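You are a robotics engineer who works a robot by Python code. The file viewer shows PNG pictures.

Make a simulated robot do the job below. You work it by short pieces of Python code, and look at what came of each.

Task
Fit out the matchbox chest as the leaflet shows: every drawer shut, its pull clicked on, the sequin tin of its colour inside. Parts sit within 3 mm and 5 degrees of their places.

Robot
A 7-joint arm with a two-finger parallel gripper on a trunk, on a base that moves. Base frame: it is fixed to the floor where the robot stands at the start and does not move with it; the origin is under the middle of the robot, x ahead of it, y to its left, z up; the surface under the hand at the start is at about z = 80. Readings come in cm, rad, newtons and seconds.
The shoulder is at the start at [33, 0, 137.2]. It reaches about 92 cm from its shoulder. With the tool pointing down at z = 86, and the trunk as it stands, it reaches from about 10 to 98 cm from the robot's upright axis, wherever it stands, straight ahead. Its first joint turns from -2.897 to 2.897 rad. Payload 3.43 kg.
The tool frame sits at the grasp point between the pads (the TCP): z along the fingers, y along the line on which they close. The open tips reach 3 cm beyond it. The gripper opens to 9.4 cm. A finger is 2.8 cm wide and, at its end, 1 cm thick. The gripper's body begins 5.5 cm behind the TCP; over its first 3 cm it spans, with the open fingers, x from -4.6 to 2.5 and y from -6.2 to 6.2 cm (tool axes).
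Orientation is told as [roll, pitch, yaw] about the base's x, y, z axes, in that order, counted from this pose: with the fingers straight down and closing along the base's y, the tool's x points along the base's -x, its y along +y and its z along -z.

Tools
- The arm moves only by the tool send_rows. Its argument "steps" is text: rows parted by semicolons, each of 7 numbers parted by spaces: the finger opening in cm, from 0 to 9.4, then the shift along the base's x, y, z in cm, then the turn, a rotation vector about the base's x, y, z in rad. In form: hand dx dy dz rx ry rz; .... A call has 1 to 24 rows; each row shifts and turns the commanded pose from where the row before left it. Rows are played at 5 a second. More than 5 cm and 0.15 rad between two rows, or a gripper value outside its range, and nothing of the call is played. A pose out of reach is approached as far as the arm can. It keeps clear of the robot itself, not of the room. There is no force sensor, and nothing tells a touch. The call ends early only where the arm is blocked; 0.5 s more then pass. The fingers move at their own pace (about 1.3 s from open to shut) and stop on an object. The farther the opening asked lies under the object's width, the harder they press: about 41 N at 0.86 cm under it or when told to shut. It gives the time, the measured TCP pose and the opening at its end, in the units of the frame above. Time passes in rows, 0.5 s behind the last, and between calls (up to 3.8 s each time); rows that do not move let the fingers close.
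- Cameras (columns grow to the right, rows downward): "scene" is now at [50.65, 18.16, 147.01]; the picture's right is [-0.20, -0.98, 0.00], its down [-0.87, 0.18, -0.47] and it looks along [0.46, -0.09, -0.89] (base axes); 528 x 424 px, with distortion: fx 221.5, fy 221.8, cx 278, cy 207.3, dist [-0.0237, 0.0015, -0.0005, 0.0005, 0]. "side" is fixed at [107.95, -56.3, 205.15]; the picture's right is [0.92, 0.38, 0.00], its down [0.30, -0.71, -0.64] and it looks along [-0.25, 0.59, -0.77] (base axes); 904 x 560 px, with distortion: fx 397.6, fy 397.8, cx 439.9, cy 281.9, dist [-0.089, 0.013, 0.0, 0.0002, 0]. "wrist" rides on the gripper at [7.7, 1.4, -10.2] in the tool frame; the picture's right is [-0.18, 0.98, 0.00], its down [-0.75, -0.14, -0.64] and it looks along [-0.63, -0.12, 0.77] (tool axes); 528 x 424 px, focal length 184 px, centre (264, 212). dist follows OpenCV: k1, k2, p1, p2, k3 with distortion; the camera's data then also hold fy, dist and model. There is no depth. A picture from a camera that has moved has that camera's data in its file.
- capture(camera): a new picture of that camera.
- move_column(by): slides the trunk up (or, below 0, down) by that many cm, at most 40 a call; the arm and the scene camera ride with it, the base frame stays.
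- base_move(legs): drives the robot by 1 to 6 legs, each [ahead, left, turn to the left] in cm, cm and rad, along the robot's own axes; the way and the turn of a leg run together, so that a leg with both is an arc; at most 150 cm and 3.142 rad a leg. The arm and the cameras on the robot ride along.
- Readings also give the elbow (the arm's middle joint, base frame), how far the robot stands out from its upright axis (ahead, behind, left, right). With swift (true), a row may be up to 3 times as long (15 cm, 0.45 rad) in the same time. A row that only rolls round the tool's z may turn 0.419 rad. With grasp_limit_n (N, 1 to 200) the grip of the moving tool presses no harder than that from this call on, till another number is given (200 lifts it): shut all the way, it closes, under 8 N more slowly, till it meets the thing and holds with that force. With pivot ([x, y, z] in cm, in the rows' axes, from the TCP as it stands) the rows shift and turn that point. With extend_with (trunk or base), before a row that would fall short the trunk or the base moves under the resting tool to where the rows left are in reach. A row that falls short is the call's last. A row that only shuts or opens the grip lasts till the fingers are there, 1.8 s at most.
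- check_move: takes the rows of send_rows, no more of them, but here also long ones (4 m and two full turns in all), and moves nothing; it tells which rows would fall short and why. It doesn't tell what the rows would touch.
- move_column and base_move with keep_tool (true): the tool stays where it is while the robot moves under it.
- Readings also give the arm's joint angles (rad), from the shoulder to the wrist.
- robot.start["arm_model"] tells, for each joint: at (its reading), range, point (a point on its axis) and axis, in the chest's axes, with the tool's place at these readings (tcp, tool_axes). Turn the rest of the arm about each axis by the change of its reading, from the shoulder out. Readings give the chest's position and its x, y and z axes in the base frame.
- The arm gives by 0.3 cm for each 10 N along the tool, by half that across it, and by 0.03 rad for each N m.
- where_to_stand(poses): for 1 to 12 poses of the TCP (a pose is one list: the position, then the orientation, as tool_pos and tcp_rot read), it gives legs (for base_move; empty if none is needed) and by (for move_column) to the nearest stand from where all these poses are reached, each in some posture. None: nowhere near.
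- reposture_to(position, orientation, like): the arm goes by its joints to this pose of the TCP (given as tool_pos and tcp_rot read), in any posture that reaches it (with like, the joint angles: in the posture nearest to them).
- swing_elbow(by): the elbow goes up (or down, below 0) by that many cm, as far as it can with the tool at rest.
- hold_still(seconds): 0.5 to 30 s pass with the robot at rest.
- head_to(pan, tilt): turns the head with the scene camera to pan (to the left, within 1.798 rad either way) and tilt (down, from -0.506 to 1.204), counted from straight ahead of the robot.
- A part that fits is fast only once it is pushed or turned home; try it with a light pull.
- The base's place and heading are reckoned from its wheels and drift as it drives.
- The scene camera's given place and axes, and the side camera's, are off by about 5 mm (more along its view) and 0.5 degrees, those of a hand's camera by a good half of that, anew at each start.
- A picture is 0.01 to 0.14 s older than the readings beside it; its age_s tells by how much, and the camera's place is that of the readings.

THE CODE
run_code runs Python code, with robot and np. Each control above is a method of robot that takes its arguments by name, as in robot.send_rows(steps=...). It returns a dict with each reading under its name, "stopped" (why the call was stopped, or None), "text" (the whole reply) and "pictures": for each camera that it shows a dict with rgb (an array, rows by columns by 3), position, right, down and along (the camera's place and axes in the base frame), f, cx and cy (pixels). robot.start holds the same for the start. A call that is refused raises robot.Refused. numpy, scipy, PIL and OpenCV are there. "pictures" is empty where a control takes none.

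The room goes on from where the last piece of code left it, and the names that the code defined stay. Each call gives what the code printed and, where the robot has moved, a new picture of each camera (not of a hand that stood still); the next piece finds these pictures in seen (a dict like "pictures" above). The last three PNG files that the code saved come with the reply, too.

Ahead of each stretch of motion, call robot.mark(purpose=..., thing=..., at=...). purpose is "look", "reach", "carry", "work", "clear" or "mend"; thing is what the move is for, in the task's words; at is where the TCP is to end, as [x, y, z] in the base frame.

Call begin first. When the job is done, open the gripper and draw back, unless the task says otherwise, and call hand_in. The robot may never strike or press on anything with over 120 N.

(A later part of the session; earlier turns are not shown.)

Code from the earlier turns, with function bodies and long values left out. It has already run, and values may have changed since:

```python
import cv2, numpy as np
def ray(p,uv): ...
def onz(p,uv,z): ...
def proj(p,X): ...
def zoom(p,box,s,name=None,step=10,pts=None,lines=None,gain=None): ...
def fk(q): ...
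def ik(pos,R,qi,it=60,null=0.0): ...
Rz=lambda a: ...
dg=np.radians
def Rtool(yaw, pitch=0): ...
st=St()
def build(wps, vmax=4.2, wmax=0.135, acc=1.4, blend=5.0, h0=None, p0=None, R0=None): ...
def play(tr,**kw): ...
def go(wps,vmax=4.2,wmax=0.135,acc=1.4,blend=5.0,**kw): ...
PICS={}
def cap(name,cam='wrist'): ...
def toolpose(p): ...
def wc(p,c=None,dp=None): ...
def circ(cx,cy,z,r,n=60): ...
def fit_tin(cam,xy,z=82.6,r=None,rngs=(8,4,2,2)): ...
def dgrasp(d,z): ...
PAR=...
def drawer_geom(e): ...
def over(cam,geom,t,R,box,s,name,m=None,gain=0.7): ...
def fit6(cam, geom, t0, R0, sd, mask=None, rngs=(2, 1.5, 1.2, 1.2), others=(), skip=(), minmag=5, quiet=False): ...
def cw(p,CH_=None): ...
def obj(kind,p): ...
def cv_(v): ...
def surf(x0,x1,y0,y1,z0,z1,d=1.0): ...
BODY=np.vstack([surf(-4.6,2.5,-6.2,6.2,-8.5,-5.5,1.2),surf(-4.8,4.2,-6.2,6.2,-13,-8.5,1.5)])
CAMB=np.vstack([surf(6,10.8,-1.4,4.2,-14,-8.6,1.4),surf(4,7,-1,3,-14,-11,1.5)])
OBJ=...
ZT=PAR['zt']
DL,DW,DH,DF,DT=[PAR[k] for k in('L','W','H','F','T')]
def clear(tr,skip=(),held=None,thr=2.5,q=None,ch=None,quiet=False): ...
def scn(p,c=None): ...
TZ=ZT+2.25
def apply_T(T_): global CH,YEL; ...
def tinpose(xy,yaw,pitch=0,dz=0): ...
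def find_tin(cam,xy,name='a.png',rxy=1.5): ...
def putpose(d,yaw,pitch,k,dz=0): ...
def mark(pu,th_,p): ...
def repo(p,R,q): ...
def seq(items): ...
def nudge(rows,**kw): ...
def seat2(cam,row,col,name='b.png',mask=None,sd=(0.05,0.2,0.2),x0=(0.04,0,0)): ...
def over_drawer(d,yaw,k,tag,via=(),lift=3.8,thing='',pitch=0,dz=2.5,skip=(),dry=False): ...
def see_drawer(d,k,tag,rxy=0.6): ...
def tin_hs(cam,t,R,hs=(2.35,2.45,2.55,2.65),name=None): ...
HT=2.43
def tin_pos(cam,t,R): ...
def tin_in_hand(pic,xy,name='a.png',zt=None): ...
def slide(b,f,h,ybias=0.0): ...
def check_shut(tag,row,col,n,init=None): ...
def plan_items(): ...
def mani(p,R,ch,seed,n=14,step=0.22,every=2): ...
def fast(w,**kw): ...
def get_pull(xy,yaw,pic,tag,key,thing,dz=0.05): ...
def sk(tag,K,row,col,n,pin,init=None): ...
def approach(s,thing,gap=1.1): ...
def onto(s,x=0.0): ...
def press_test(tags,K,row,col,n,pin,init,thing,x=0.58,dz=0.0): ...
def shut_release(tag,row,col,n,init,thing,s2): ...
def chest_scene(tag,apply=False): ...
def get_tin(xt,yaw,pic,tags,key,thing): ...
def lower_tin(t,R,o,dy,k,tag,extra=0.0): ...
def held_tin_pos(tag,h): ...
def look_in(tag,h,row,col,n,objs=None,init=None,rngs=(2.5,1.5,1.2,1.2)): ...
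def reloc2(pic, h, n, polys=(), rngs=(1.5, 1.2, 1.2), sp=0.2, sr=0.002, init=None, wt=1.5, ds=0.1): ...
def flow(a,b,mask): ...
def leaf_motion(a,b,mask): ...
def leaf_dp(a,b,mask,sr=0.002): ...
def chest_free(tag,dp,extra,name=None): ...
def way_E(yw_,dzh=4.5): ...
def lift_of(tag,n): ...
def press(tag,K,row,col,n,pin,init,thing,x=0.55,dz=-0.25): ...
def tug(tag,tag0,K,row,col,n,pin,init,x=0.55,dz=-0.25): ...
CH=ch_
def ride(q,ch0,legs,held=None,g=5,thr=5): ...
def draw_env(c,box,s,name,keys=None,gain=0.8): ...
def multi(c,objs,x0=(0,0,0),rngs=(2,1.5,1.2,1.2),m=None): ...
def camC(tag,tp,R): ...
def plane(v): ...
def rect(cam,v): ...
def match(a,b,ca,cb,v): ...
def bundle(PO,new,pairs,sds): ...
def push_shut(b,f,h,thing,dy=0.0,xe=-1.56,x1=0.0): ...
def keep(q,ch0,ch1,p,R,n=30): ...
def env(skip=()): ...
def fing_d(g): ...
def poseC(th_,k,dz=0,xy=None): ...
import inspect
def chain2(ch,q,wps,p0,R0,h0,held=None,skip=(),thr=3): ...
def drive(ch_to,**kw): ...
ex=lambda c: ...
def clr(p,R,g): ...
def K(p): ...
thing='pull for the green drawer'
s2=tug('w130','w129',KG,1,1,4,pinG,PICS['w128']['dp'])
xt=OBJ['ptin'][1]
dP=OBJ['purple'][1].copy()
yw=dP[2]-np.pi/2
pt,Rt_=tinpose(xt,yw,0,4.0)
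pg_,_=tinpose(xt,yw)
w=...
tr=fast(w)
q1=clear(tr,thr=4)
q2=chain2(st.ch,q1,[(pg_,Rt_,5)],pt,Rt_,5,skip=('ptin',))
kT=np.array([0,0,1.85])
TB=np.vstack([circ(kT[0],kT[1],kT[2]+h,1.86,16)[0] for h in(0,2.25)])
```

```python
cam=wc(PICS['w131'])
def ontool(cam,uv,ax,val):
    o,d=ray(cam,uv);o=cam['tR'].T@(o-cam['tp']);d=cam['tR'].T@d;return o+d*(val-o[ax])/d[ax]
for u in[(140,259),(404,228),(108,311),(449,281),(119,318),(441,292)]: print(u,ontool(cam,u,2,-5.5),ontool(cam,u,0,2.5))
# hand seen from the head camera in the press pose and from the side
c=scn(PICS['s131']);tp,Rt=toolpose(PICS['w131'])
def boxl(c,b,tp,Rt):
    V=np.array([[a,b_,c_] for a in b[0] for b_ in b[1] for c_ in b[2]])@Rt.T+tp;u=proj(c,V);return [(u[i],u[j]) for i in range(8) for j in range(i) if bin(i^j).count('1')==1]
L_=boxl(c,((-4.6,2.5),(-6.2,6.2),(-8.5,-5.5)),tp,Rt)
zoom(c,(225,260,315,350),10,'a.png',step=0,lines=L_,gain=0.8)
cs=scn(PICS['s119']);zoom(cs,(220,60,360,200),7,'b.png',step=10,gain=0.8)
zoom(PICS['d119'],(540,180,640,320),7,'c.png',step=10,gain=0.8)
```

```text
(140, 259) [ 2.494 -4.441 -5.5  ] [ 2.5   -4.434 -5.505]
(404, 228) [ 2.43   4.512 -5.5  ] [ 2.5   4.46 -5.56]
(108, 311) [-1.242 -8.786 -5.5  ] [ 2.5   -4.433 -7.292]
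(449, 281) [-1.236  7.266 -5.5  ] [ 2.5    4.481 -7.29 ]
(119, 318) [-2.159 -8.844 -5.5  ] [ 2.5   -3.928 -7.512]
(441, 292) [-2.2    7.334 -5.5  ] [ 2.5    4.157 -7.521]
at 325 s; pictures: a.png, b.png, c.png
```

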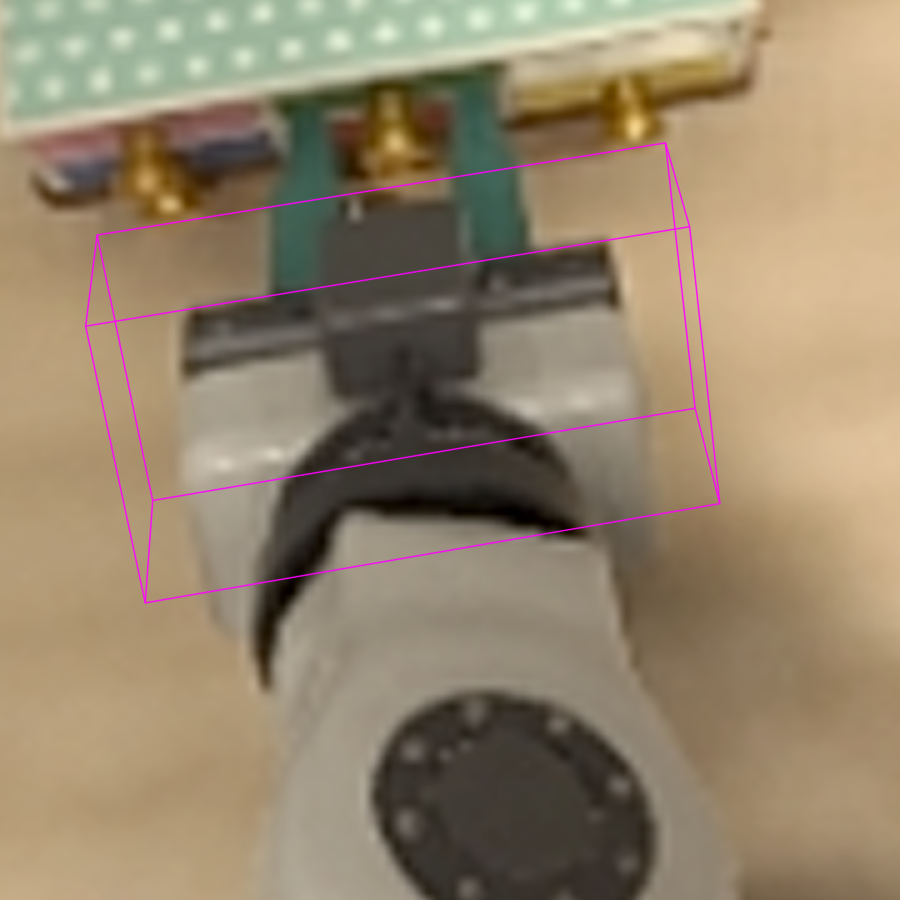

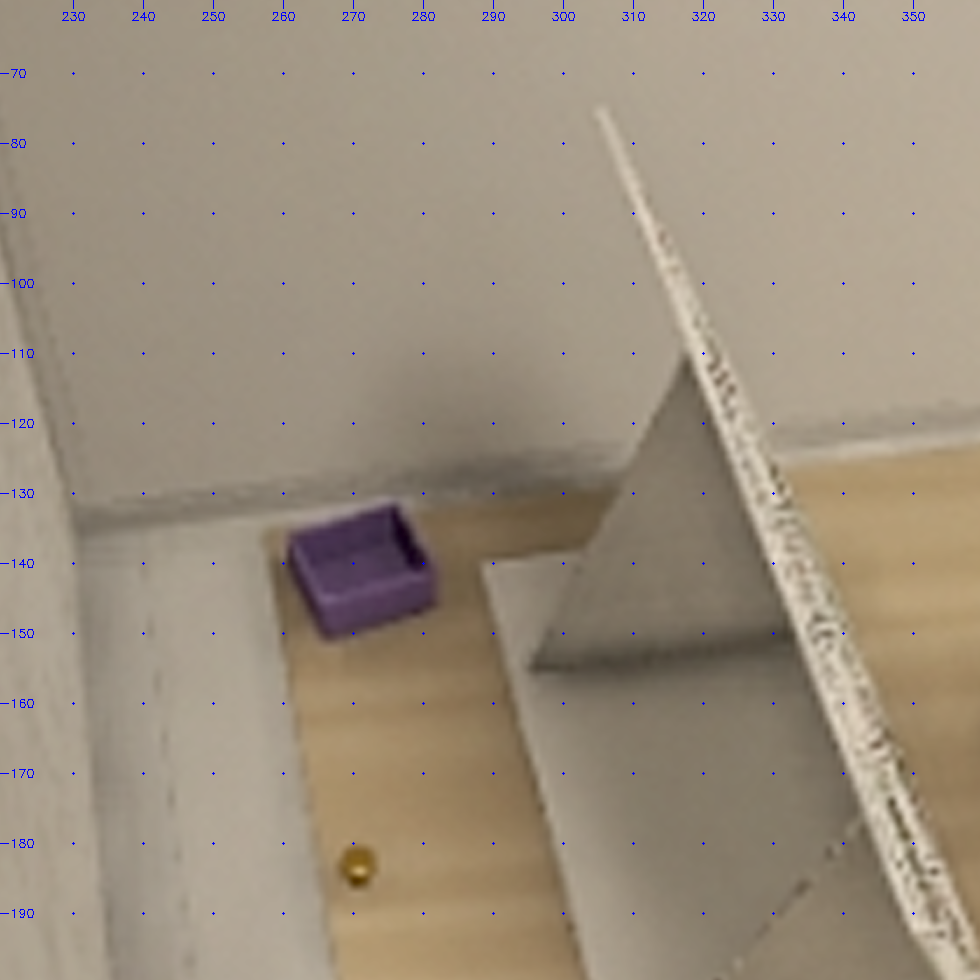

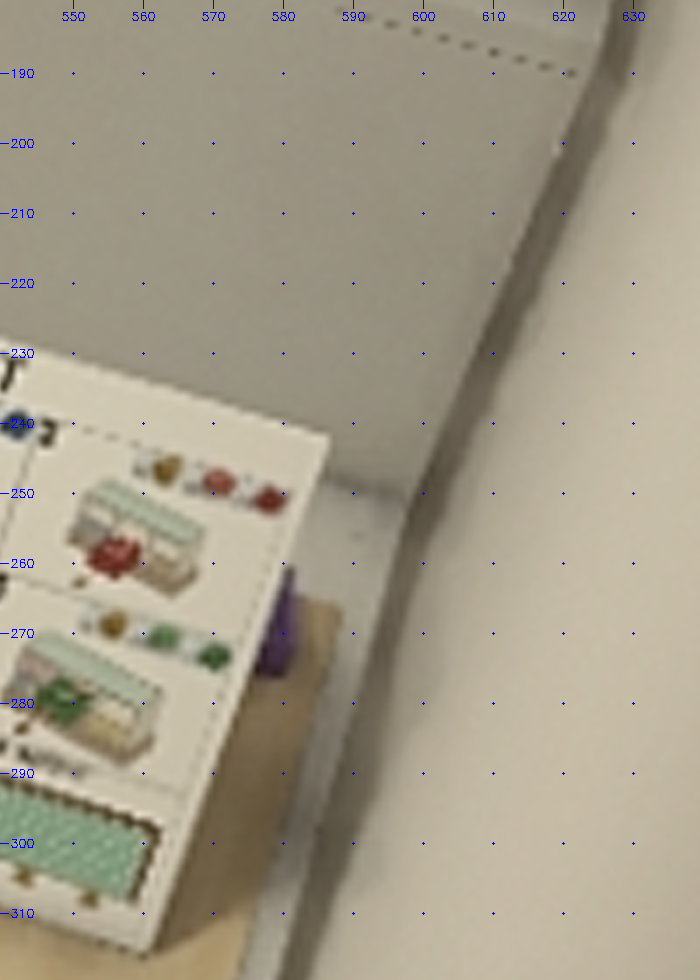

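```python
print([k for k in PICS if PICS[k].get('cam')=='scene'][-14:],[k for k in PICS if PICS[k].get('cam')=='side'])
CHo=np.array([88.33,20.607,CH[2]-dg(0.1)])
toch=lambda P,C=CHo:np.r_[Rz(C[2])[:2,:2].T@(np.array(P[:2])-C[:2]),P[2]-ZT]
for u,z in[((231,135.8),79.6),((257,133.6),79.6),((340,124),79.6),((257.3,135),ZT),((288.3,140),ZT+.2),((296,154.5),ZT+.2)]: print(u,toch(onz(cs,np.array(u)-0.0,z)))
cd=dict(PICS['d119']);print(cd.keys());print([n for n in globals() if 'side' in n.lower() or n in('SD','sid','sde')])
tp,Rt=toolpose(PICS['w119'])
L_=boxl(cd,((4,10.8),(-1.4,4.2),(-14,-8.6)),tp,Rt)+boxl(cd,((-4.6,2.5),(-4.46,4.46),(-7.3,-5.5)),tp,Rt)
zoom(cd,(440,255,510,330),12,'a.png',step=0,lines=L_,gain=0.7)
```

```text
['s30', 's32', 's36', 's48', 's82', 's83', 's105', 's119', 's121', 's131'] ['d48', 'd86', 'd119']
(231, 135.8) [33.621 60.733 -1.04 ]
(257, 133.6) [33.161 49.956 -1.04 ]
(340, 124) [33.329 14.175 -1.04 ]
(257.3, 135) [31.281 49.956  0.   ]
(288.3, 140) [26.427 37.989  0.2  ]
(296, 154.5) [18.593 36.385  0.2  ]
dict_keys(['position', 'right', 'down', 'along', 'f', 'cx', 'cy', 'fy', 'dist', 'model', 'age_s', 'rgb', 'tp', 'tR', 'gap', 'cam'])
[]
at 325 s; pictures: a.png
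```

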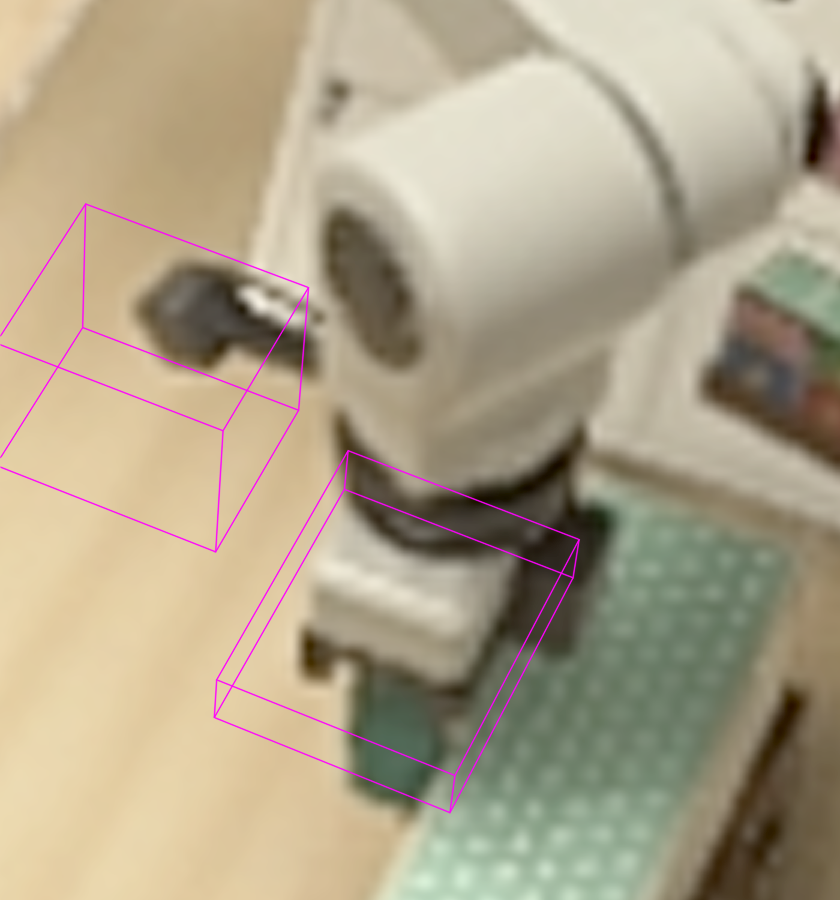

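```python
BODY0,CAMB0=BODY.copy(),CAMB.copy()
BODY=np.vstack([surf(-2.8,2.8,-4.7,4.7,-13,-5.5,1),surf(-4.8,-2.5,-2,2,-11,-5.5,1),surf(-3.8,3.8,-3.8,3.8,-15,-11,1.2)])
CAMB=np.vstack([surf(6.7,10.1,-0.2,3.2,-12.9,-9.4,0.8),surf(3,7,-0.2,2.6,-14,-10.5,1)])
thing='purple tin'
xs_=find_tin(c,xt,name='b.png',rxy=1.0) if False else xt
w=[(st.p+cv_([-3.0,0,0.5]),st.R,3.2,1.5),(np.array([80.5,8,93.5]),Rtool(dg(0),dg(34)),4,6),(np.array([96,2,91.5]),Rtool(yw,dg(10)),5,5),(pt,Rt_,5.0)]
tr=build(w,acc=1.3);clear(tr,thr=4);clear(tr[2:],thr=4)
mark('reach',thing,pt);play(tr)
pic=cap('w132');cam=wc(pic);xt=find_tin(cam,xt)
```

```text
rows 14 ik err 0.0 margin 0.16 q [-0.66  0.53  0.82  1.4  -0.39 -1.76 -0.34] elbow [ 75.  13. 106.] | near: fing-pull4 0.7@0, fing-chest 1.2@0, fing-pull1 2.1@0, fing-pull3 2.8@0, fing-ptin 2.9@13, fing-pull0 3.4@0, fing-pull2 3.5@0
  rows 12 ik err 0.0 margin 0.16 q [-0.66  0.53  0.82  1.4  -0.39 -1.76 -0.34] elbow [ 75.  13. 106.] | near: fing-chest 1.8@3, fing-pull4 2.0@0, fing-ptin 2.9@11
t 328.6 stop None tcp [107.22   2.76  88.83] rpy [-0.002, 0.003, 0.177] gap 4.99 err [ 0.27  -0.049  0.09 ] [-0.002  0.003  0.001] 
  q [-0.679  0.545  0.834  1.389 -0.405 -1.763 -0.354] elbow [75.67, 13.55, 106.52] chest [ 57.03   2.57 137.18] base [23.92, 3.33, -0.018]
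  tin [106.694   2.442   1.859] 0.7607744302447433
at 329 s; pictures: scene, wrist, side, a.png
```

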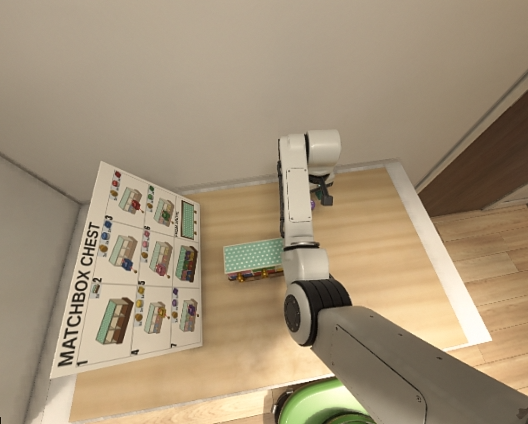

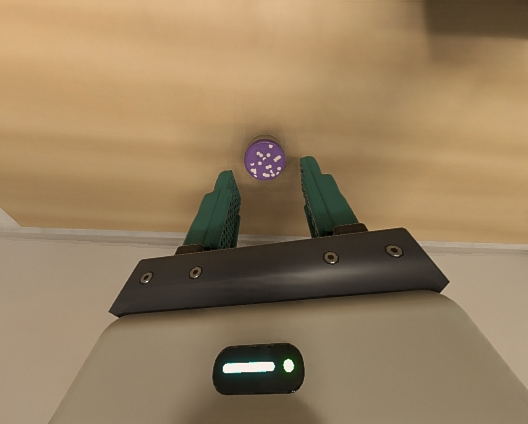

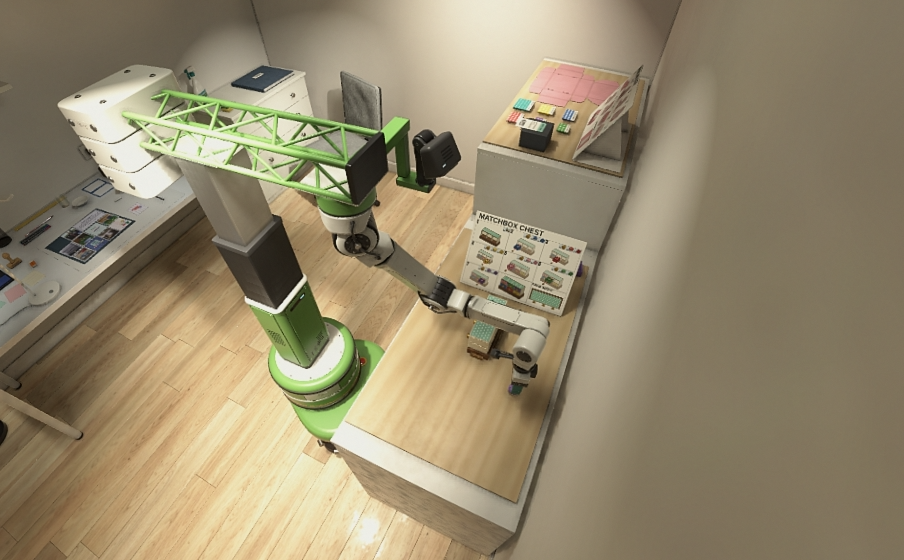

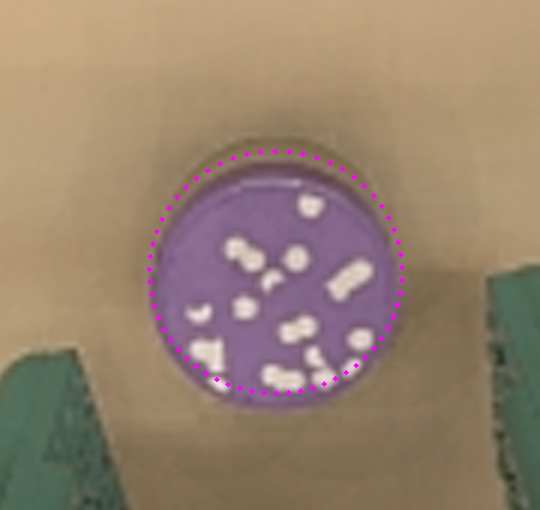

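```python
u=proj(cam,np.r_[xt,TZ])[0]+[0.3,3.1];x0=onz(cam,u,TZ);print(x0)
x,md=fit_tin(cam,x0,z=TZ,r=1.86,rngs=(1.2,1.2));print(x,md)
uv=proj(cam,circ(x[0],x[1],TZ,1.86)[0]);c_=uv.mean(0);zoom(cam,(c_[0]-35,c_[1]-35,c_[0]+35,c_[1]+35),9,'a.png',step=0,pts=uv,gain=0.7)
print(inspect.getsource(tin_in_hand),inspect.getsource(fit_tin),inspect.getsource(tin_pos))
```

```text
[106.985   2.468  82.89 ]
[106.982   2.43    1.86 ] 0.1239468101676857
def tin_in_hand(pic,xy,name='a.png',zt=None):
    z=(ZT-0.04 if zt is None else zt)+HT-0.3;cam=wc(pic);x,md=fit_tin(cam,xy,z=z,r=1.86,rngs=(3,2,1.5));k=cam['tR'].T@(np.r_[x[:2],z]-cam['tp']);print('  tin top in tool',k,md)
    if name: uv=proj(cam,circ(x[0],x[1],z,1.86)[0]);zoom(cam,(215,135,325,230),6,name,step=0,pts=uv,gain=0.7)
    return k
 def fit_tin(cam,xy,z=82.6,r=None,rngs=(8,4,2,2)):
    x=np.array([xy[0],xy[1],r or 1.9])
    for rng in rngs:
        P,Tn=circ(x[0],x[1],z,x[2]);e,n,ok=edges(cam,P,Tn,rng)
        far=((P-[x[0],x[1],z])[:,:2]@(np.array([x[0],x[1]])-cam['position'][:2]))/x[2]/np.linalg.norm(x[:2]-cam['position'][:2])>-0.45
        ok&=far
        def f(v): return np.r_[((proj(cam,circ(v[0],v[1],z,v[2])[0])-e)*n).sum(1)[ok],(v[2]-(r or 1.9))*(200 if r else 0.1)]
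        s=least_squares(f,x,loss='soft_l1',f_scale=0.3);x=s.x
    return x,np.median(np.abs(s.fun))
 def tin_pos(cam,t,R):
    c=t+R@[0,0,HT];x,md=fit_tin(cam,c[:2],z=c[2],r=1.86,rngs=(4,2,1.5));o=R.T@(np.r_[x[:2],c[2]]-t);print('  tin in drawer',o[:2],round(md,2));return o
at 329 s; pictures: a.png
```

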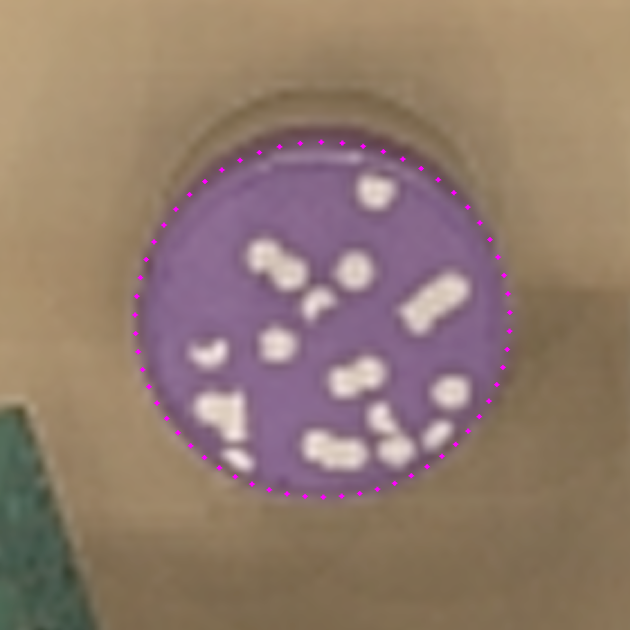

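```python
xt=x[:2].copy()
kP=get_tin(xt,yw,PICS['w132'],('w133','w134'),'ptin',thing)
```

```text
t 330.3 stop None tcp [107.14   2.39  84.77] rpy [-0.004, 0.005, 0.176] gap 4.91 err [ 0.292 -0.144  0.175] [-0.005  0.004 -0.   ] 
  q [-0.654  0.518  0.827  1.285 -0.379 -1.651 -0.33 ] elbow [75.2, 12.48, 106.41] chest [ 57.04   2.57 137.18] base [23.92, 3.33, -0.018]
  tin top in tool [-0.08   0.092  1.998] 0.27996121059967766
t 332.0 stop None tcp [107.15   2.4   84.79] rpy [-0.003, 0.007, 0.178] gap 3.64 err [ 0.302 -0.134  0.195] [-0.004  0.006  0.002] 
  q [-0.653  0.518  0.826  1.283 -0.379 -1.651 -0.33 ] elbow [75.24, 12.65, 106.19] chest [ 57.03   2.57 137.18] base [23.92, 3.33, -0.018]
  tin top in tool [0.176 0.099 2.016] 0.6004942544374715
at 332 s; pictures: scene, wrist, side, b.png, a.png
```

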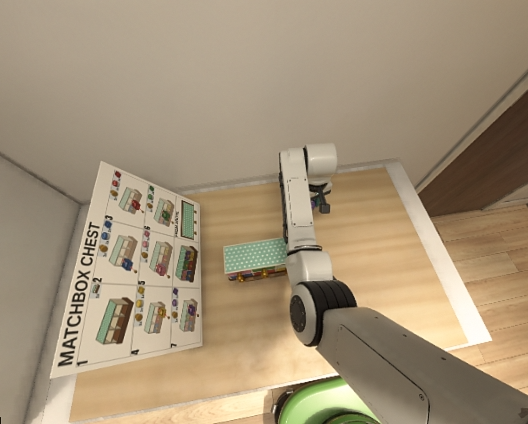

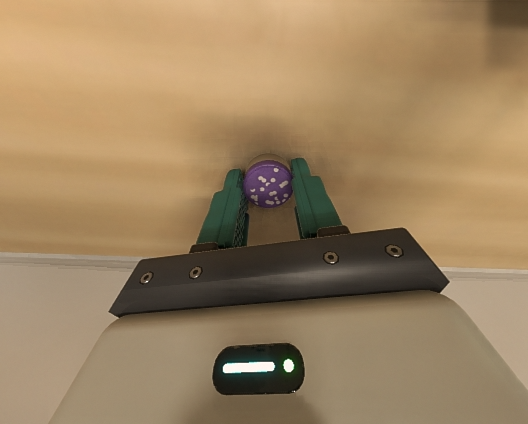

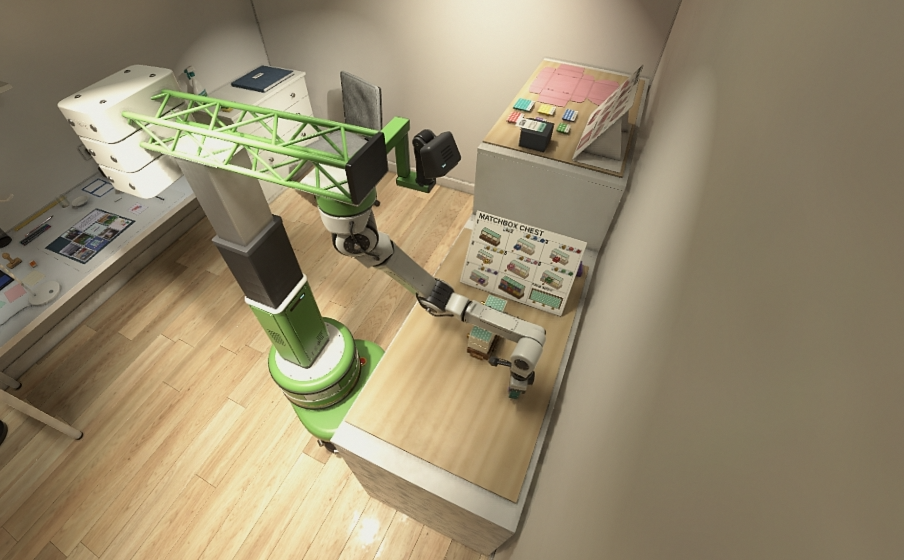

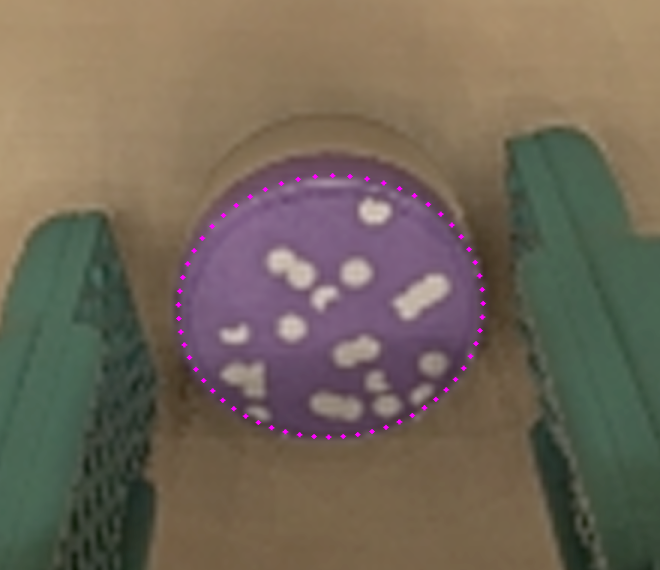

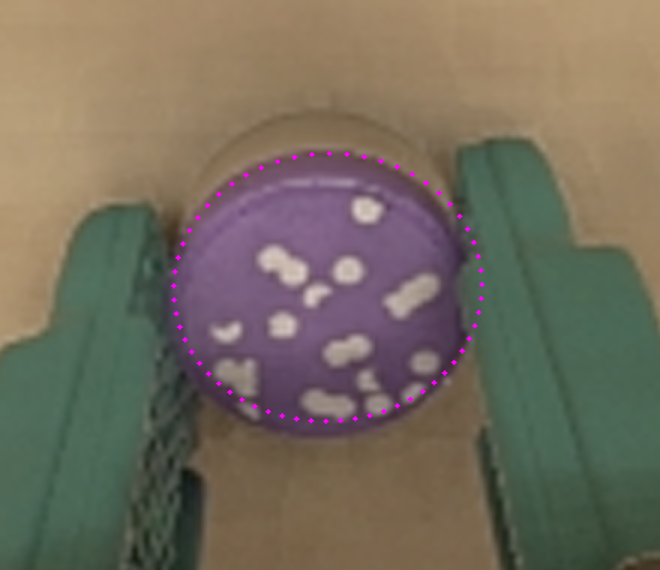

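```python
cam=wc(PICS['w134']);P0=cam['tp']+cam['tR']@[-0.08,0,2.0];x,md=fit_tin(cam,P0[:2],z=P0[2],r=1.86,rngs=(1.2,1.2));kP=cam['tR'].T@(np.r_[x[:2],P0[2]]-cam['tp']);print(kP,md)
uv=proj(cam,circ(x[0],x[1],P0[2],1.86)[0]);zoom(cam,(215,135,325,230),6,'a.png',step=0,pts=uv,gain=0.7)
TB=np.vstack([circ(kP[0],kP[1],kP[2]+h,1.86,16)[0] for h in(0,2.25)])
pL=st.p+[-2,-1,7.5];qL=clear(build([(st.p+[0,0,3],st.R,0,2),(pL,Rtool(yw,dg(3)),0)]),held=TB)
for off,z,pi_ in(((22,0),92,20),((24,0),92,20),((22,0),91,15)):
    pS=np.array([st.ch[0]+off[0],st.ch[1]+off[1],z]);RS=Rtool(dg(3),dg(pi_))
    qS,e,pts=ik(pS-st.ch,RS,[0,-0.5,0,2.3,0,-1.6,0.1]);print(off,z,pi_,np.round(qS,2),round(e,2),np.round(pts[3]+st.ch))
    trj=[(3.6,fk(qL+(qS-qL)*s)[0]+st.ch,fk(qL+(qS-qL)*s)[1]) for s in np.linspace(0,1,12)]
    print('   path',[tuple(np.round(t[1])) for t in trj[::2]]);clear(trj,q=qL,held=TB,thr=5)
    for sy in(65,66):
        ch1=np.array([61,sy,st.ch[2]])
        ride(qS,st.ch,[np.array([43.5,24])-st.ch[:2],[0,sy-24],[17.5,0]],held=TB,g=3.6,thr=7)
        pp,Rp=putpose(dP,yw,0,kP,2.5);p0=pS+ch1-st.ch
        q3=chain2(ch1,qS,[(np.array([100,sy,90]),Rtool(dg(6),dg(8)),3.6),(pp+[0,0,1.9],Rp,3.6,1.5),(pp,Rp,3.6)],p0,RS,3.6,held=TB,thr=4)
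```

```text
[-0.073 -0.029  2.   ] 0.1648954251159717
  rows 5 ik err 0.0 margin 0.18 q [-0.77  0.52  0.97  1.59 -0.42 -1.83 -0.44] elbow [ 74.  15. 106.] | near: held-table 0.6@0, fing-table 1.8@0
(22, 0) 92 20 [-0.08 -0.6  -0.18  2.47 -0.16 -1.53  0.14] 0.0 [ 39.   2. 105.]
   path [(np.float64(105.0), np.float64(2.0), np.float64(92.0)), (np.float64(103.0), np.float64(-5.0), np.float64(93.0)), (np.float64(100.0), np.float64(-9.0), np.float64(94.0)), (np.float64(95.0), np.float64(-9.0), np.float64(93.0)), (np.float64(89.0), np.float64(-6.0), np.float64(92.0)), (np.float64(82.0), np.float64(-1.0), np.float64(92.0))]
  rows 12 ik err 0.0 margin 0.08 q [-0.75 -0.7   0.16  2.49 -0.09 -1.5   0.58] elbow [ 42. -12. 106.] | near: 
  ride to [ 61.    65.   137.18] hand [83. 65. 92.] arm-leaflet 3.2@73, body-leaflet 4.4@65, held-leaflet 5.0@38, arm-cabinet 5.7@75, fing-leaflet 5.7@40, fing-prop1 6.3@75, held-table 6.8@1, held-prop1 7.0@73
  rows 12 ik err 0.0 margin 0.11 q [-0.04  0.55 -0.11  1.16  0.06 -1.71 -0.03] elbow [ 83.  66. 107.] | near: held-purple -0.4@11, fing-purple 0.9@11, held-table 2.8@11, arm-leaflet 3.0@11, body-wall 3.1@10, arm-cabinet 3.3@10, arm-wall 3.6@11, held-F 3.9@4
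  ride to [ 61.    66.   137.18] hand [83. 66. 92.] arm-leaflet 4.1@73, arm-cabinet 4.7@75, held-leaflet 5.0@38, body-leaflet 5.3@65, fing-leaflet 5.8@40, held-table 6.8@1
  rows 12 ik err 0.0 margin 0.11 q [-0.03  0.55 -0.11  1.16  0.06 -1.71 -0.05] elbow [ 83.  67. 107.] | near: held-purple -0.4@11, fing-purple 0.9@11, held-table 2.8@11, body-wall 3.1@10, arm-cabinet 3.3@10, arm-wall 3.6@11, arm-leaflet 3.7@11, held-F 3.8@4
(24, 0) 92 20 [-0.08 -0.53 -0.17  2.44 -0.14 -1.57  0.14] 0.0 [ 41.   2. 103.]
   path [(np.float64(105.0), np.float64(2.0), np.float64(92.0)), (np.float64(103.0), np.float64(-5.0), np.float64(93.0)), (np.float64(101.0), np.float64(-8.0), np.float64(94.0)), (np.float64(96.0), np.float64(-8.0), np.float64(93.0)), (np.float64(91.0), np.float64(-5.0), np.float64(92.0)), (np.float64(84.0), np.float64(-0.0), np.float64(92.0))]
  rows 12 ik err 0.0 margin 0.1 q [-0.8  -0.65  0.23  2.46 -0.05 -1.53  0.58] elbow [ 44. -12. 105.] | near: 
  ride to [ 61.    65.   137.18] hand [85. 65. 92.] held-leaflet 3.0@38, arm-leaflet 3.2@70, fing-leaflet 3.8@40, body-leaflet 3.9@43, arm-cabinet 5.6@75, fing-prop1 6.2@73, held-table 6.8@1, fing-chest 6.9@4, held-prop1 7.0@70
  rows 12 ik err 0.0 margin 0.14 q [-0.04  0.55 -0.12  1.16  0.06 -1.71 -0.03] elbow [ 83.  66. 107.] | near: held-purple -0.4@11, fing-purple 0.9@11, held-table 2.8@11, arm-leaflet 3.0@11, body-wall 3.1@10, arm-cabinet 3.3@10, arm-wall 3.6@11, held-F 3.9@4
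  ride to [ 61.    66.   137.18] hand [85. 66. 92.] held-leaflet 3.0@38, fing-leaflet 3.8@40, body-leaflet 3.9@42, arm-leaflet 4.1@70, arm-cabinet 4.6@75, held-table 6.8@1, fing-chest 6.9@4
  rows 12 ik err 0.0 margin 0.14 q [-0.02  0.55 -0.11  1.16  0.06 -1.71 -0.05] elbow [ 83.  67. 107.] | near: held-purple -0.4@11, fing-purple 0.9@11, held-table 2.8@11, body-wall 3.1@10, arm-cabinet 3.3@10, arm-wall 3.6@11, arm-leaflet 3.6@11, held-F 3.7@4
(22, 0) 91 15 [-0.09 -0.55 -0.17  2.44 -0.13 -1.64  0.14] 0.0 [ 41.   2. 104.]
   path [(np.float64(105.0), np.float64(2.0), np.float64(92.0)), (np.float64(103.0), np.float64(-5.0), np.float64(93.0)), (np.float64(100.0), np.float64(-8.0), np.float64(94.0)), (np.float64(95.0), np.float64(-8.0), np.float64(93.0)), (np.float64(89.0), np.float64(-5.0), np.float64(91.0)), (np.float64(83.0), np.float64(-0.0), np.float64(91.0))]
  rows 12 ik err 0.0 margin 0.1 q [-0.79 -0.66  0.21  2.46 -0.01 -1.6   0.58] elbow [ 44. -12. 106.] | near: 
  ride to [ 61.    65.   137.18] hand [83. 65. 91.] arm-leaflet 3.1@70, body-leaflet 4.8@63, held-leaflet 5.3@38, arm-cabinet 5.5@75, held-table 5.8@1, fing-leaflet 6.0@40, fing-prop1 6.0@75, held-prop1 6.6@74, held-leafbase 6.8@64
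  rows 12 ik err 0.0 margin 0.14 q [-0.04  0.55 -0.11  1.16  0.06 -1.71 -0.03] elbow [ 83.  66. 107.] | near: held-purple -0.4@11, fing-purple 0.9@11, held-table 2.8@11, body-wall 3.1@10, arm-leaflet 3.1@11, arm-cabinet 3.3@10, arm-wall 3.6@11, held-F 3.8@4
  ride to [ 61.    66.   137.18] hand [83. 66. 91.] arm-leaflet 4.0@70, arm-cabinet 4.5@75, held-leaflet 5.2@37, body-leaflet 5.3@42, held-table 5.8@1, fing-leaflet 5.9@39, fing-prop1 6.9@75
  rows 12 ik err 0.0 margin 0.14 q [-0.03  0.55 -0.1   1.16  0.05 -1.71 -0.05] elbow [ 83.  67. 107.] | near: held-purple -0.4@11, fing-purple 0.9@11, held-table 2.8@11, body-wall 3.1@10, arm-cabinet 3.3@10, held-F 3.6@4, arm-wall 3.6@11, arm-leaflet 3.7@11
at 332 s; pictures: a.png
```

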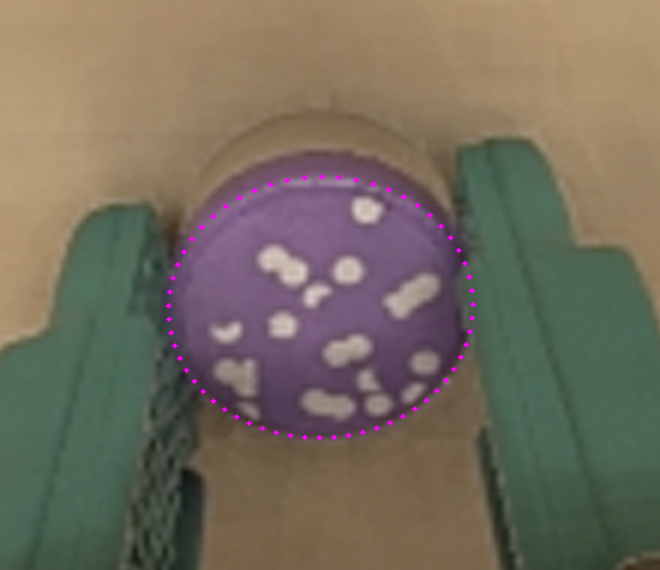

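```python
pS=np.array([st.ch[0]+23,st.ch[1]-0.4,91.5]);RS=Rtool(dg(3),dg(14))
qS,e,pts=ik(pS-st.ch,RS,[0,-0.5,0,2.3,0,-1.6,0.1]);print(np.round(qS,2),e,pts[3]+st.ch)
mark('carry',thing,np.r_[dP[:2],85.2])
go([(st.p+[0,0,3],st.R,0,2),(st.p+[-2.5,-1,7.0],Rtool(yw,dg(3)),0)],acc=1.2)
r=repo(pS,RS,qS)
```

```text
[-0.1  -0.5  -0.15  2.43 -0.11 -1.7   0.14] 3.1237107305745526e-05 [ 42.522   1.714 102.864]
t 333.7 stop None tcp [104.64   1.5   91.75] rpy [0.001, -0.053, 0.178] gap 3.64 err [ 0.292 -0.034  0.155] [ 0.001 -0.     0.002] 
  q [-0.754  0.471  0.881  1.607 -0.356 -1.852 -0.387] elbow [73.1, 13.16, 105.05] chest [ 57.03   2.57 137.1 ] base [23.92, 3.33, -0.018]
None
t 336.7 stop None tcp [79.94  2.32 91.55] rpy [-0.001, -0.244, 0.056] gap 3.64 err [0. 0. 0.] [0. 0. 0.] 
  q [-0.124 -0.499 -0.143  2.442 -0.112 -1.703  0.138] elbow [42.6, 1.57, 102.65] chest [ 57.03   2.58 137.11] base [23.92, 3.33, -0.018]
at 337 s; pictures: scene, wrist, side
```

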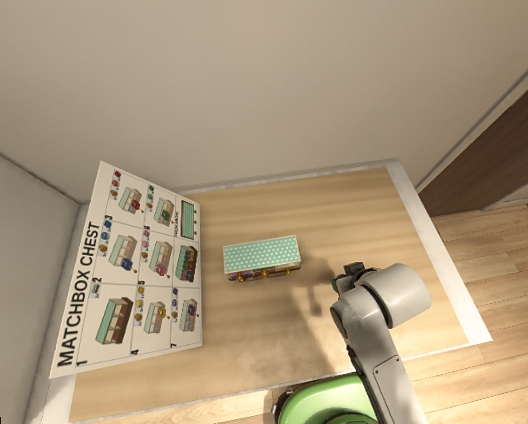

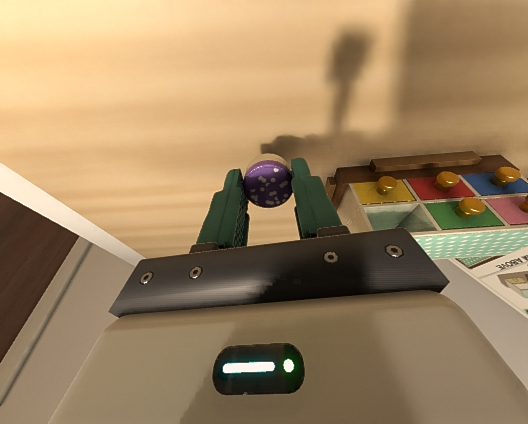

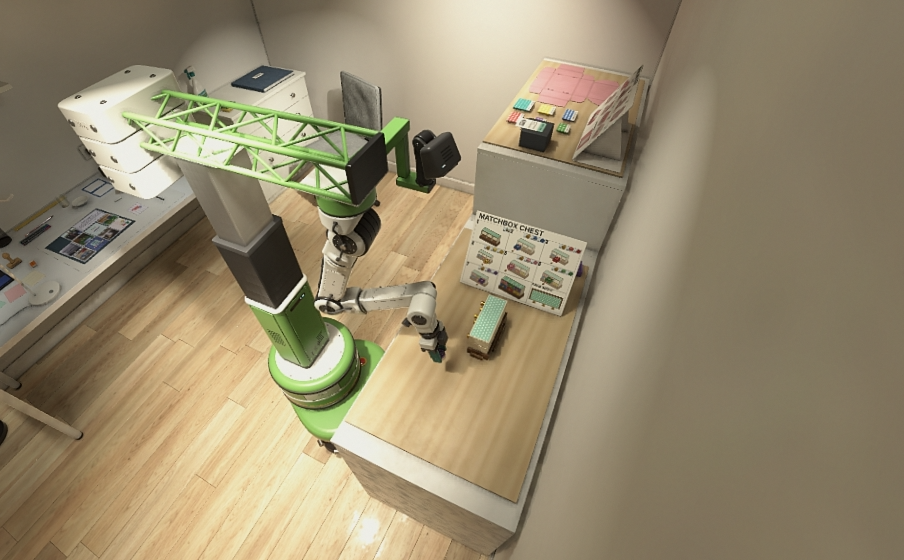

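```python
st.hand=0
ride(st.q,st.ch,[np.array([42.5,31])-st.ch[:2],[0.5,35],[18,0]],held=TB,g=3.6,thr=7)
r=drive([[42.5,31],[43,66]]);st.hand=0
pic=cap('s135','scene');cap('w135');cap('d135','side')
draw_env(scn(pic),(150,40,528,340),3,'a.png')
```

```text
ride to [ 61.    66.   137.11] hand [84.  66.1 91.7] arm-leaflet 4.4@69, arm-cabinet 4.5@75, body-leaflet 4.9@40, held-leaflet 5.1@35, fing-leaflet 5.7@37, held-table 6.5@1
  legs [[-15.04, 28.15, 0], [-0.13, 35.0, 0]]
t 341.8 stop None tcp [66.55 64.93 91.47] rpy [-0.003, -0.243, 0.05] gap 3.64 err [0. 0. 0.] [0. 0. 0.] 
  q [-0.124 -0.497 -0.141  2.44  -0.11  -1.705  0.136] elbow [29.17, 64.38, 102.55] chest [ 43.48  65.34 136.97] base [10.18, 66.23, -0.02]
None
at 342 s; pictures: scene, wrist, side, a.png
```

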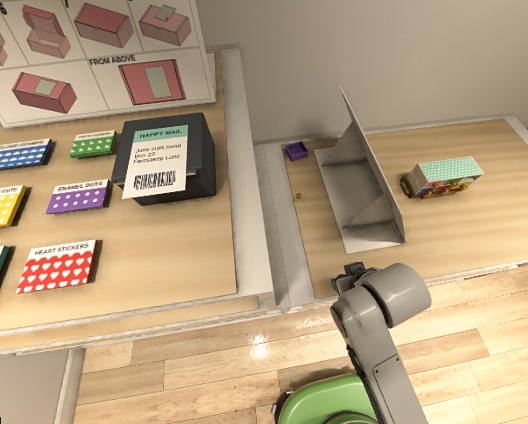

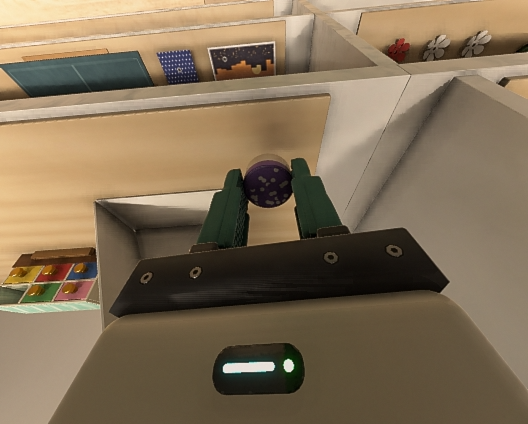

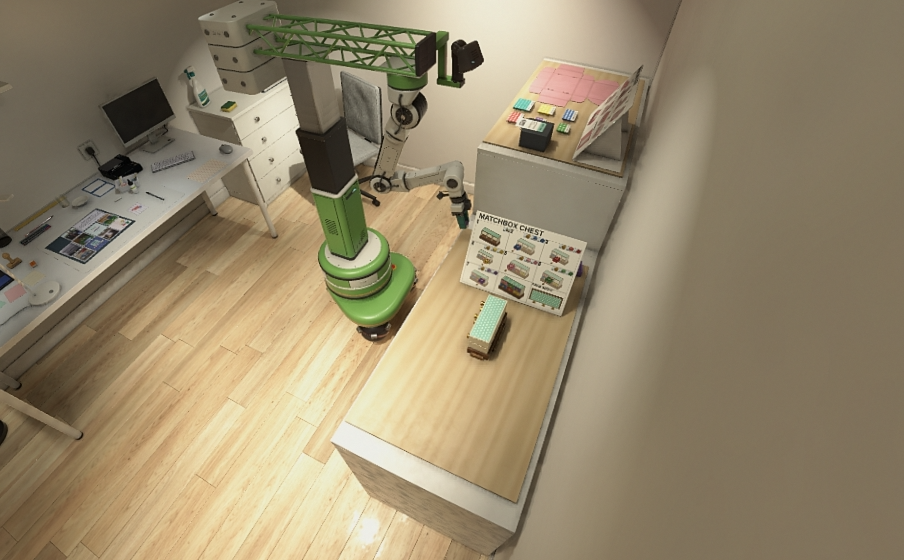

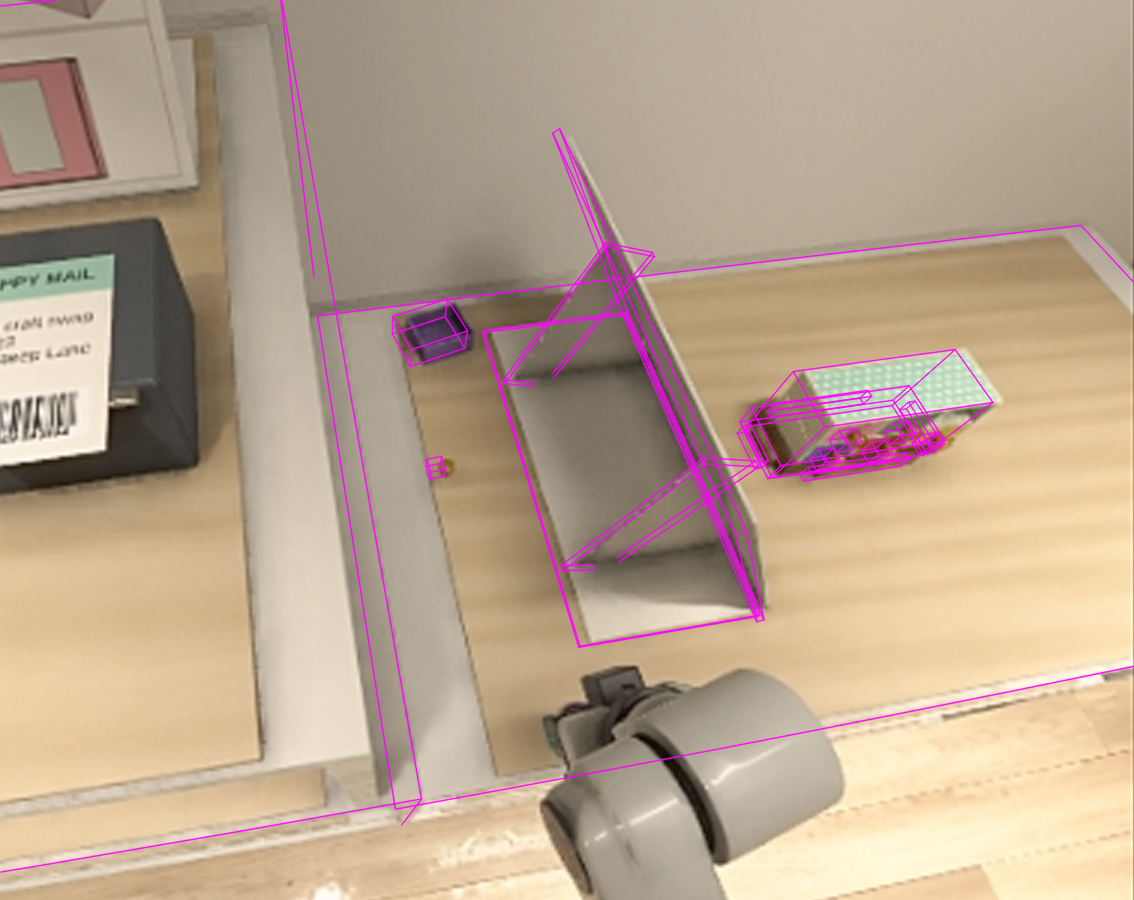

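```python
c=scn(PICS['s135'])
x=multi(c,[obj('c',CH)],x0=(-0.1,-1.2,0),rngs=(2.5,2,1.5,1.2,1.2));apply_T(x);print(CH,OBJ)
t,R_=fit6(c,drawer_geom(PAR),np.r_[OBJ['purple'][1][:2],ZT],Rz(OBJ['purple'][1][2]),[.6,.6,.01,.001,.001,.04],np.zeros((424,528),bool),rngs=(2,1.5,1.2,1.2));print(t,np.degrees(np.arctan2(R_[1,0],R_[0,0])))
over(c,drawer_geom(PAR),t,R_,(275,130,320,170),14,'b.png')
draw_env(c,(220,30,440,330),4,'a.png',keys=('cabinet','leaflet','leafbase','purple','F','prop0','prop1'))
# cabinet top edge and leaflet corners from two head-camera stands
cs=scn(PICS['s119']);print(cs['position'],c['position'])
```

```text
multi [-0.106 -1.28 ] -0.052064050314844096 [(783, 0.27)]
[88.029 19.956 -0.062] {'F': ('p', array([98.211, 67.298])), 'purple': ('d', array([117.155,  63.141,   1.746]))}
  fit6 d [0.162 0.213 0.   ] [ 0.008  0.001 -1.833] sd [0.031 0.036 0.01 ] [0.057 0.057 0.811] n 296 med 0.35
[116.917  63.263  80.64 ] 98.2230194221367
[ 54.764  75.044 146.926] [ 61.923  82.971 146.816]
at 342 s; pictures: b.png, a.png
```

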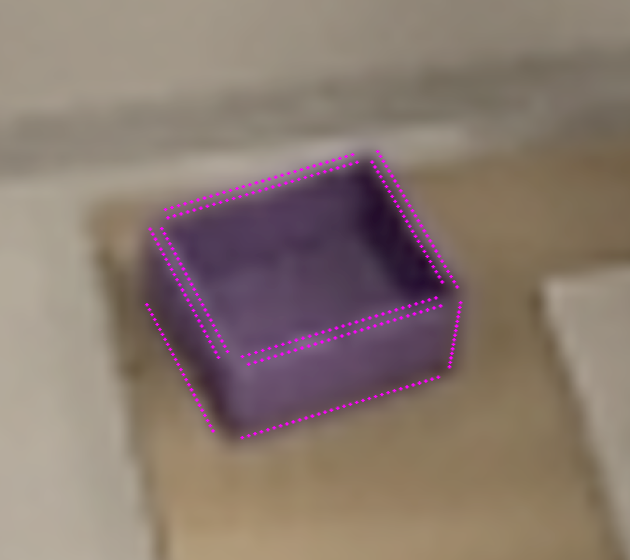

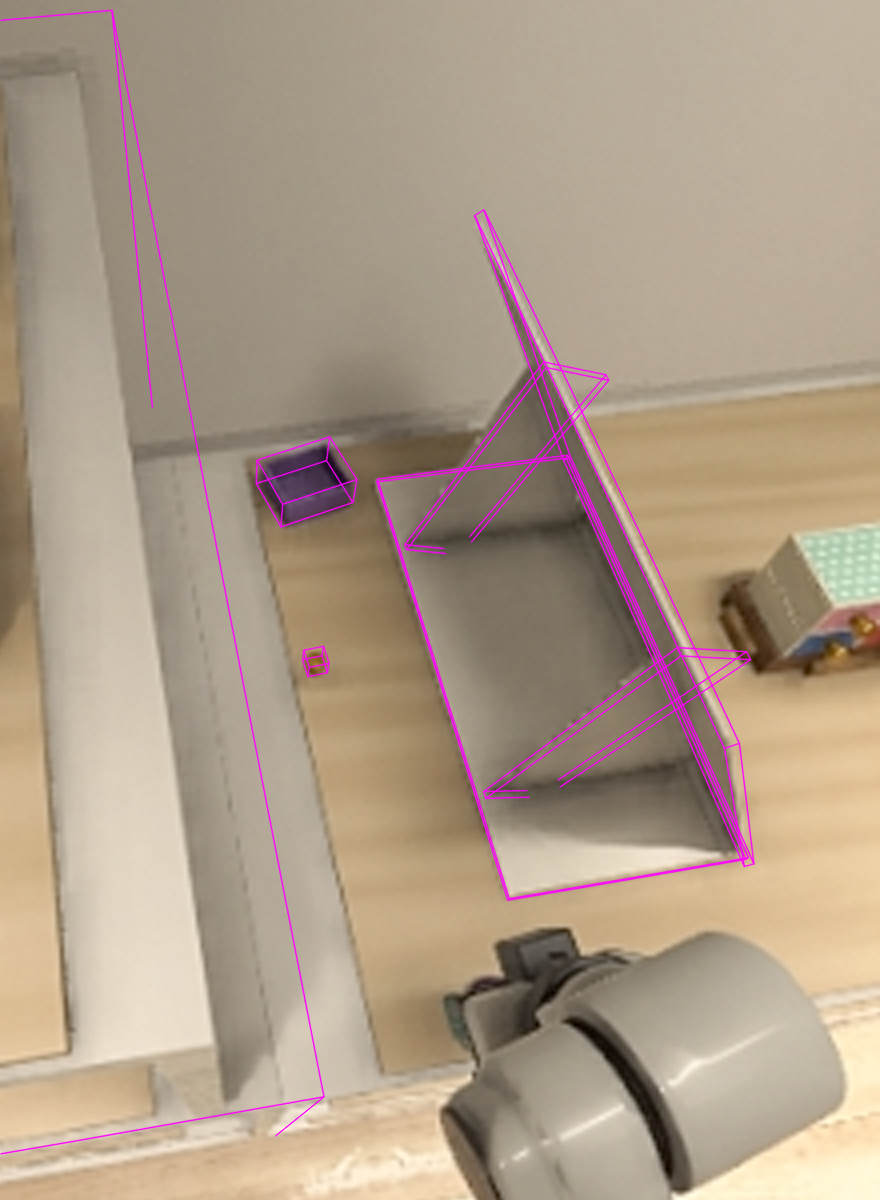

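```python
for u in[(253.3,144.8),(275.2,304.5)]: print('bottom',toch(onz(c,u,79.6),CH),onz(c,u,79.6))
for z in(110,114,118.6):
    print(z,[np.round(toch(onz(c,u,z),CH),1) for u in[(238.8,47.6),(273.3,291)]],[np.round(toch(onz(cs,u,z)),1) for u in[(205,37.5),(207.5,256)]])
for u in[(263.5,143.8),(288.5,305)]: print('seam',toch(onz(c,u,79.6),CH))
```

```text
bottom [34.101 60.603 -1.04 ] [125.835  78.319  79.6  ]
bottom [-25.502  61.205  -1.04 ] [66.385 82.629 79.6  ]
110 [array([45.3, 60.9, 29.4]), array([-25.5,  61.2,  29.4])] [array([46.5, 62.9, 29.4]), array([-25.3,  62.4,  29.4])]
114 [array([37.1, 61. , 33.4]), array([-26. ,  61.2,  33.4])] [array([37.4, 61.7, 33.4]), array([-26.5,  61.3,  33.4])]
118.6 [array([27.7, 61. , 38. ]), array([-26.6,  61.2,  38. ])] [array([27.1, 60.4, 38. ]), array([-28.,  60.,  38.])]
seam [33.956 56.482 -1.04 ]
seam [-26.233  57.562  -1.04 ]
at 342 s; pictures: none, as the robot has not moved
```

```python
env2=env
def env(skip=()):
    E=env2(skip)
    if 'cabinet' in E: E['cabinet']=(cw([3.5,60.5+40,-23.5]),Rz(CH[2]),np.array([31,40,60.]))
    return E
OBJ['purple']=('d',np.array([117.0,63.25,dg(99.2)]));dP=OBJ['purple'][1].copy();yw=dP[2]-np.pi/2
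ride(st.q,st.ch,[[60.5-st.ch[0],66-st.ch[1]]],held=TB,g=3.6,thr=8)
r=drive([[60.5,66.0]]);st.hand=0
pic=cap('s136','scene');cap('w136');c=scn(pic)
x=multi(c,[obj('c',CH)],rngs=(2.5,2,1.5,1.2,1.2))
draw_env(c,(220,30,480,400),3,'a.png',keys=('cabinet','leaflet','leafbase','purple','F','prop0','prop1','chest'))
```

```text
ride to [ 60.5   66.   136.97] hand [83.5 66.  91.5] arm-leaflet 5.2@18, arm-cabinet 5.5@25, body-leaflet 6.3@12, held-table 6.3@1, fing-table 7.6@1
  legs [[17.0, 1.0, 0]]
t 343.9 stop None tcp [83.61 65.39 91.58] rpy [0.002, -0.243, 0.049] gap 3.64 err [0. 0. 0.] [0. 0. 0.] 
  q [-0.124 -0.497 -0.141  2.44  -0.11  -1.705  0.136] elbow [46.24, 65.13, 102.74] chest [ 60.59  65.94 136.95] base [27.68, 66.85, -0.032]
None
  multi [-0.237 -0.05 ] -0.008469481403563467 [(795, 0.3)]
at 344 s; pictures: scene, wrist, side, a.png
```

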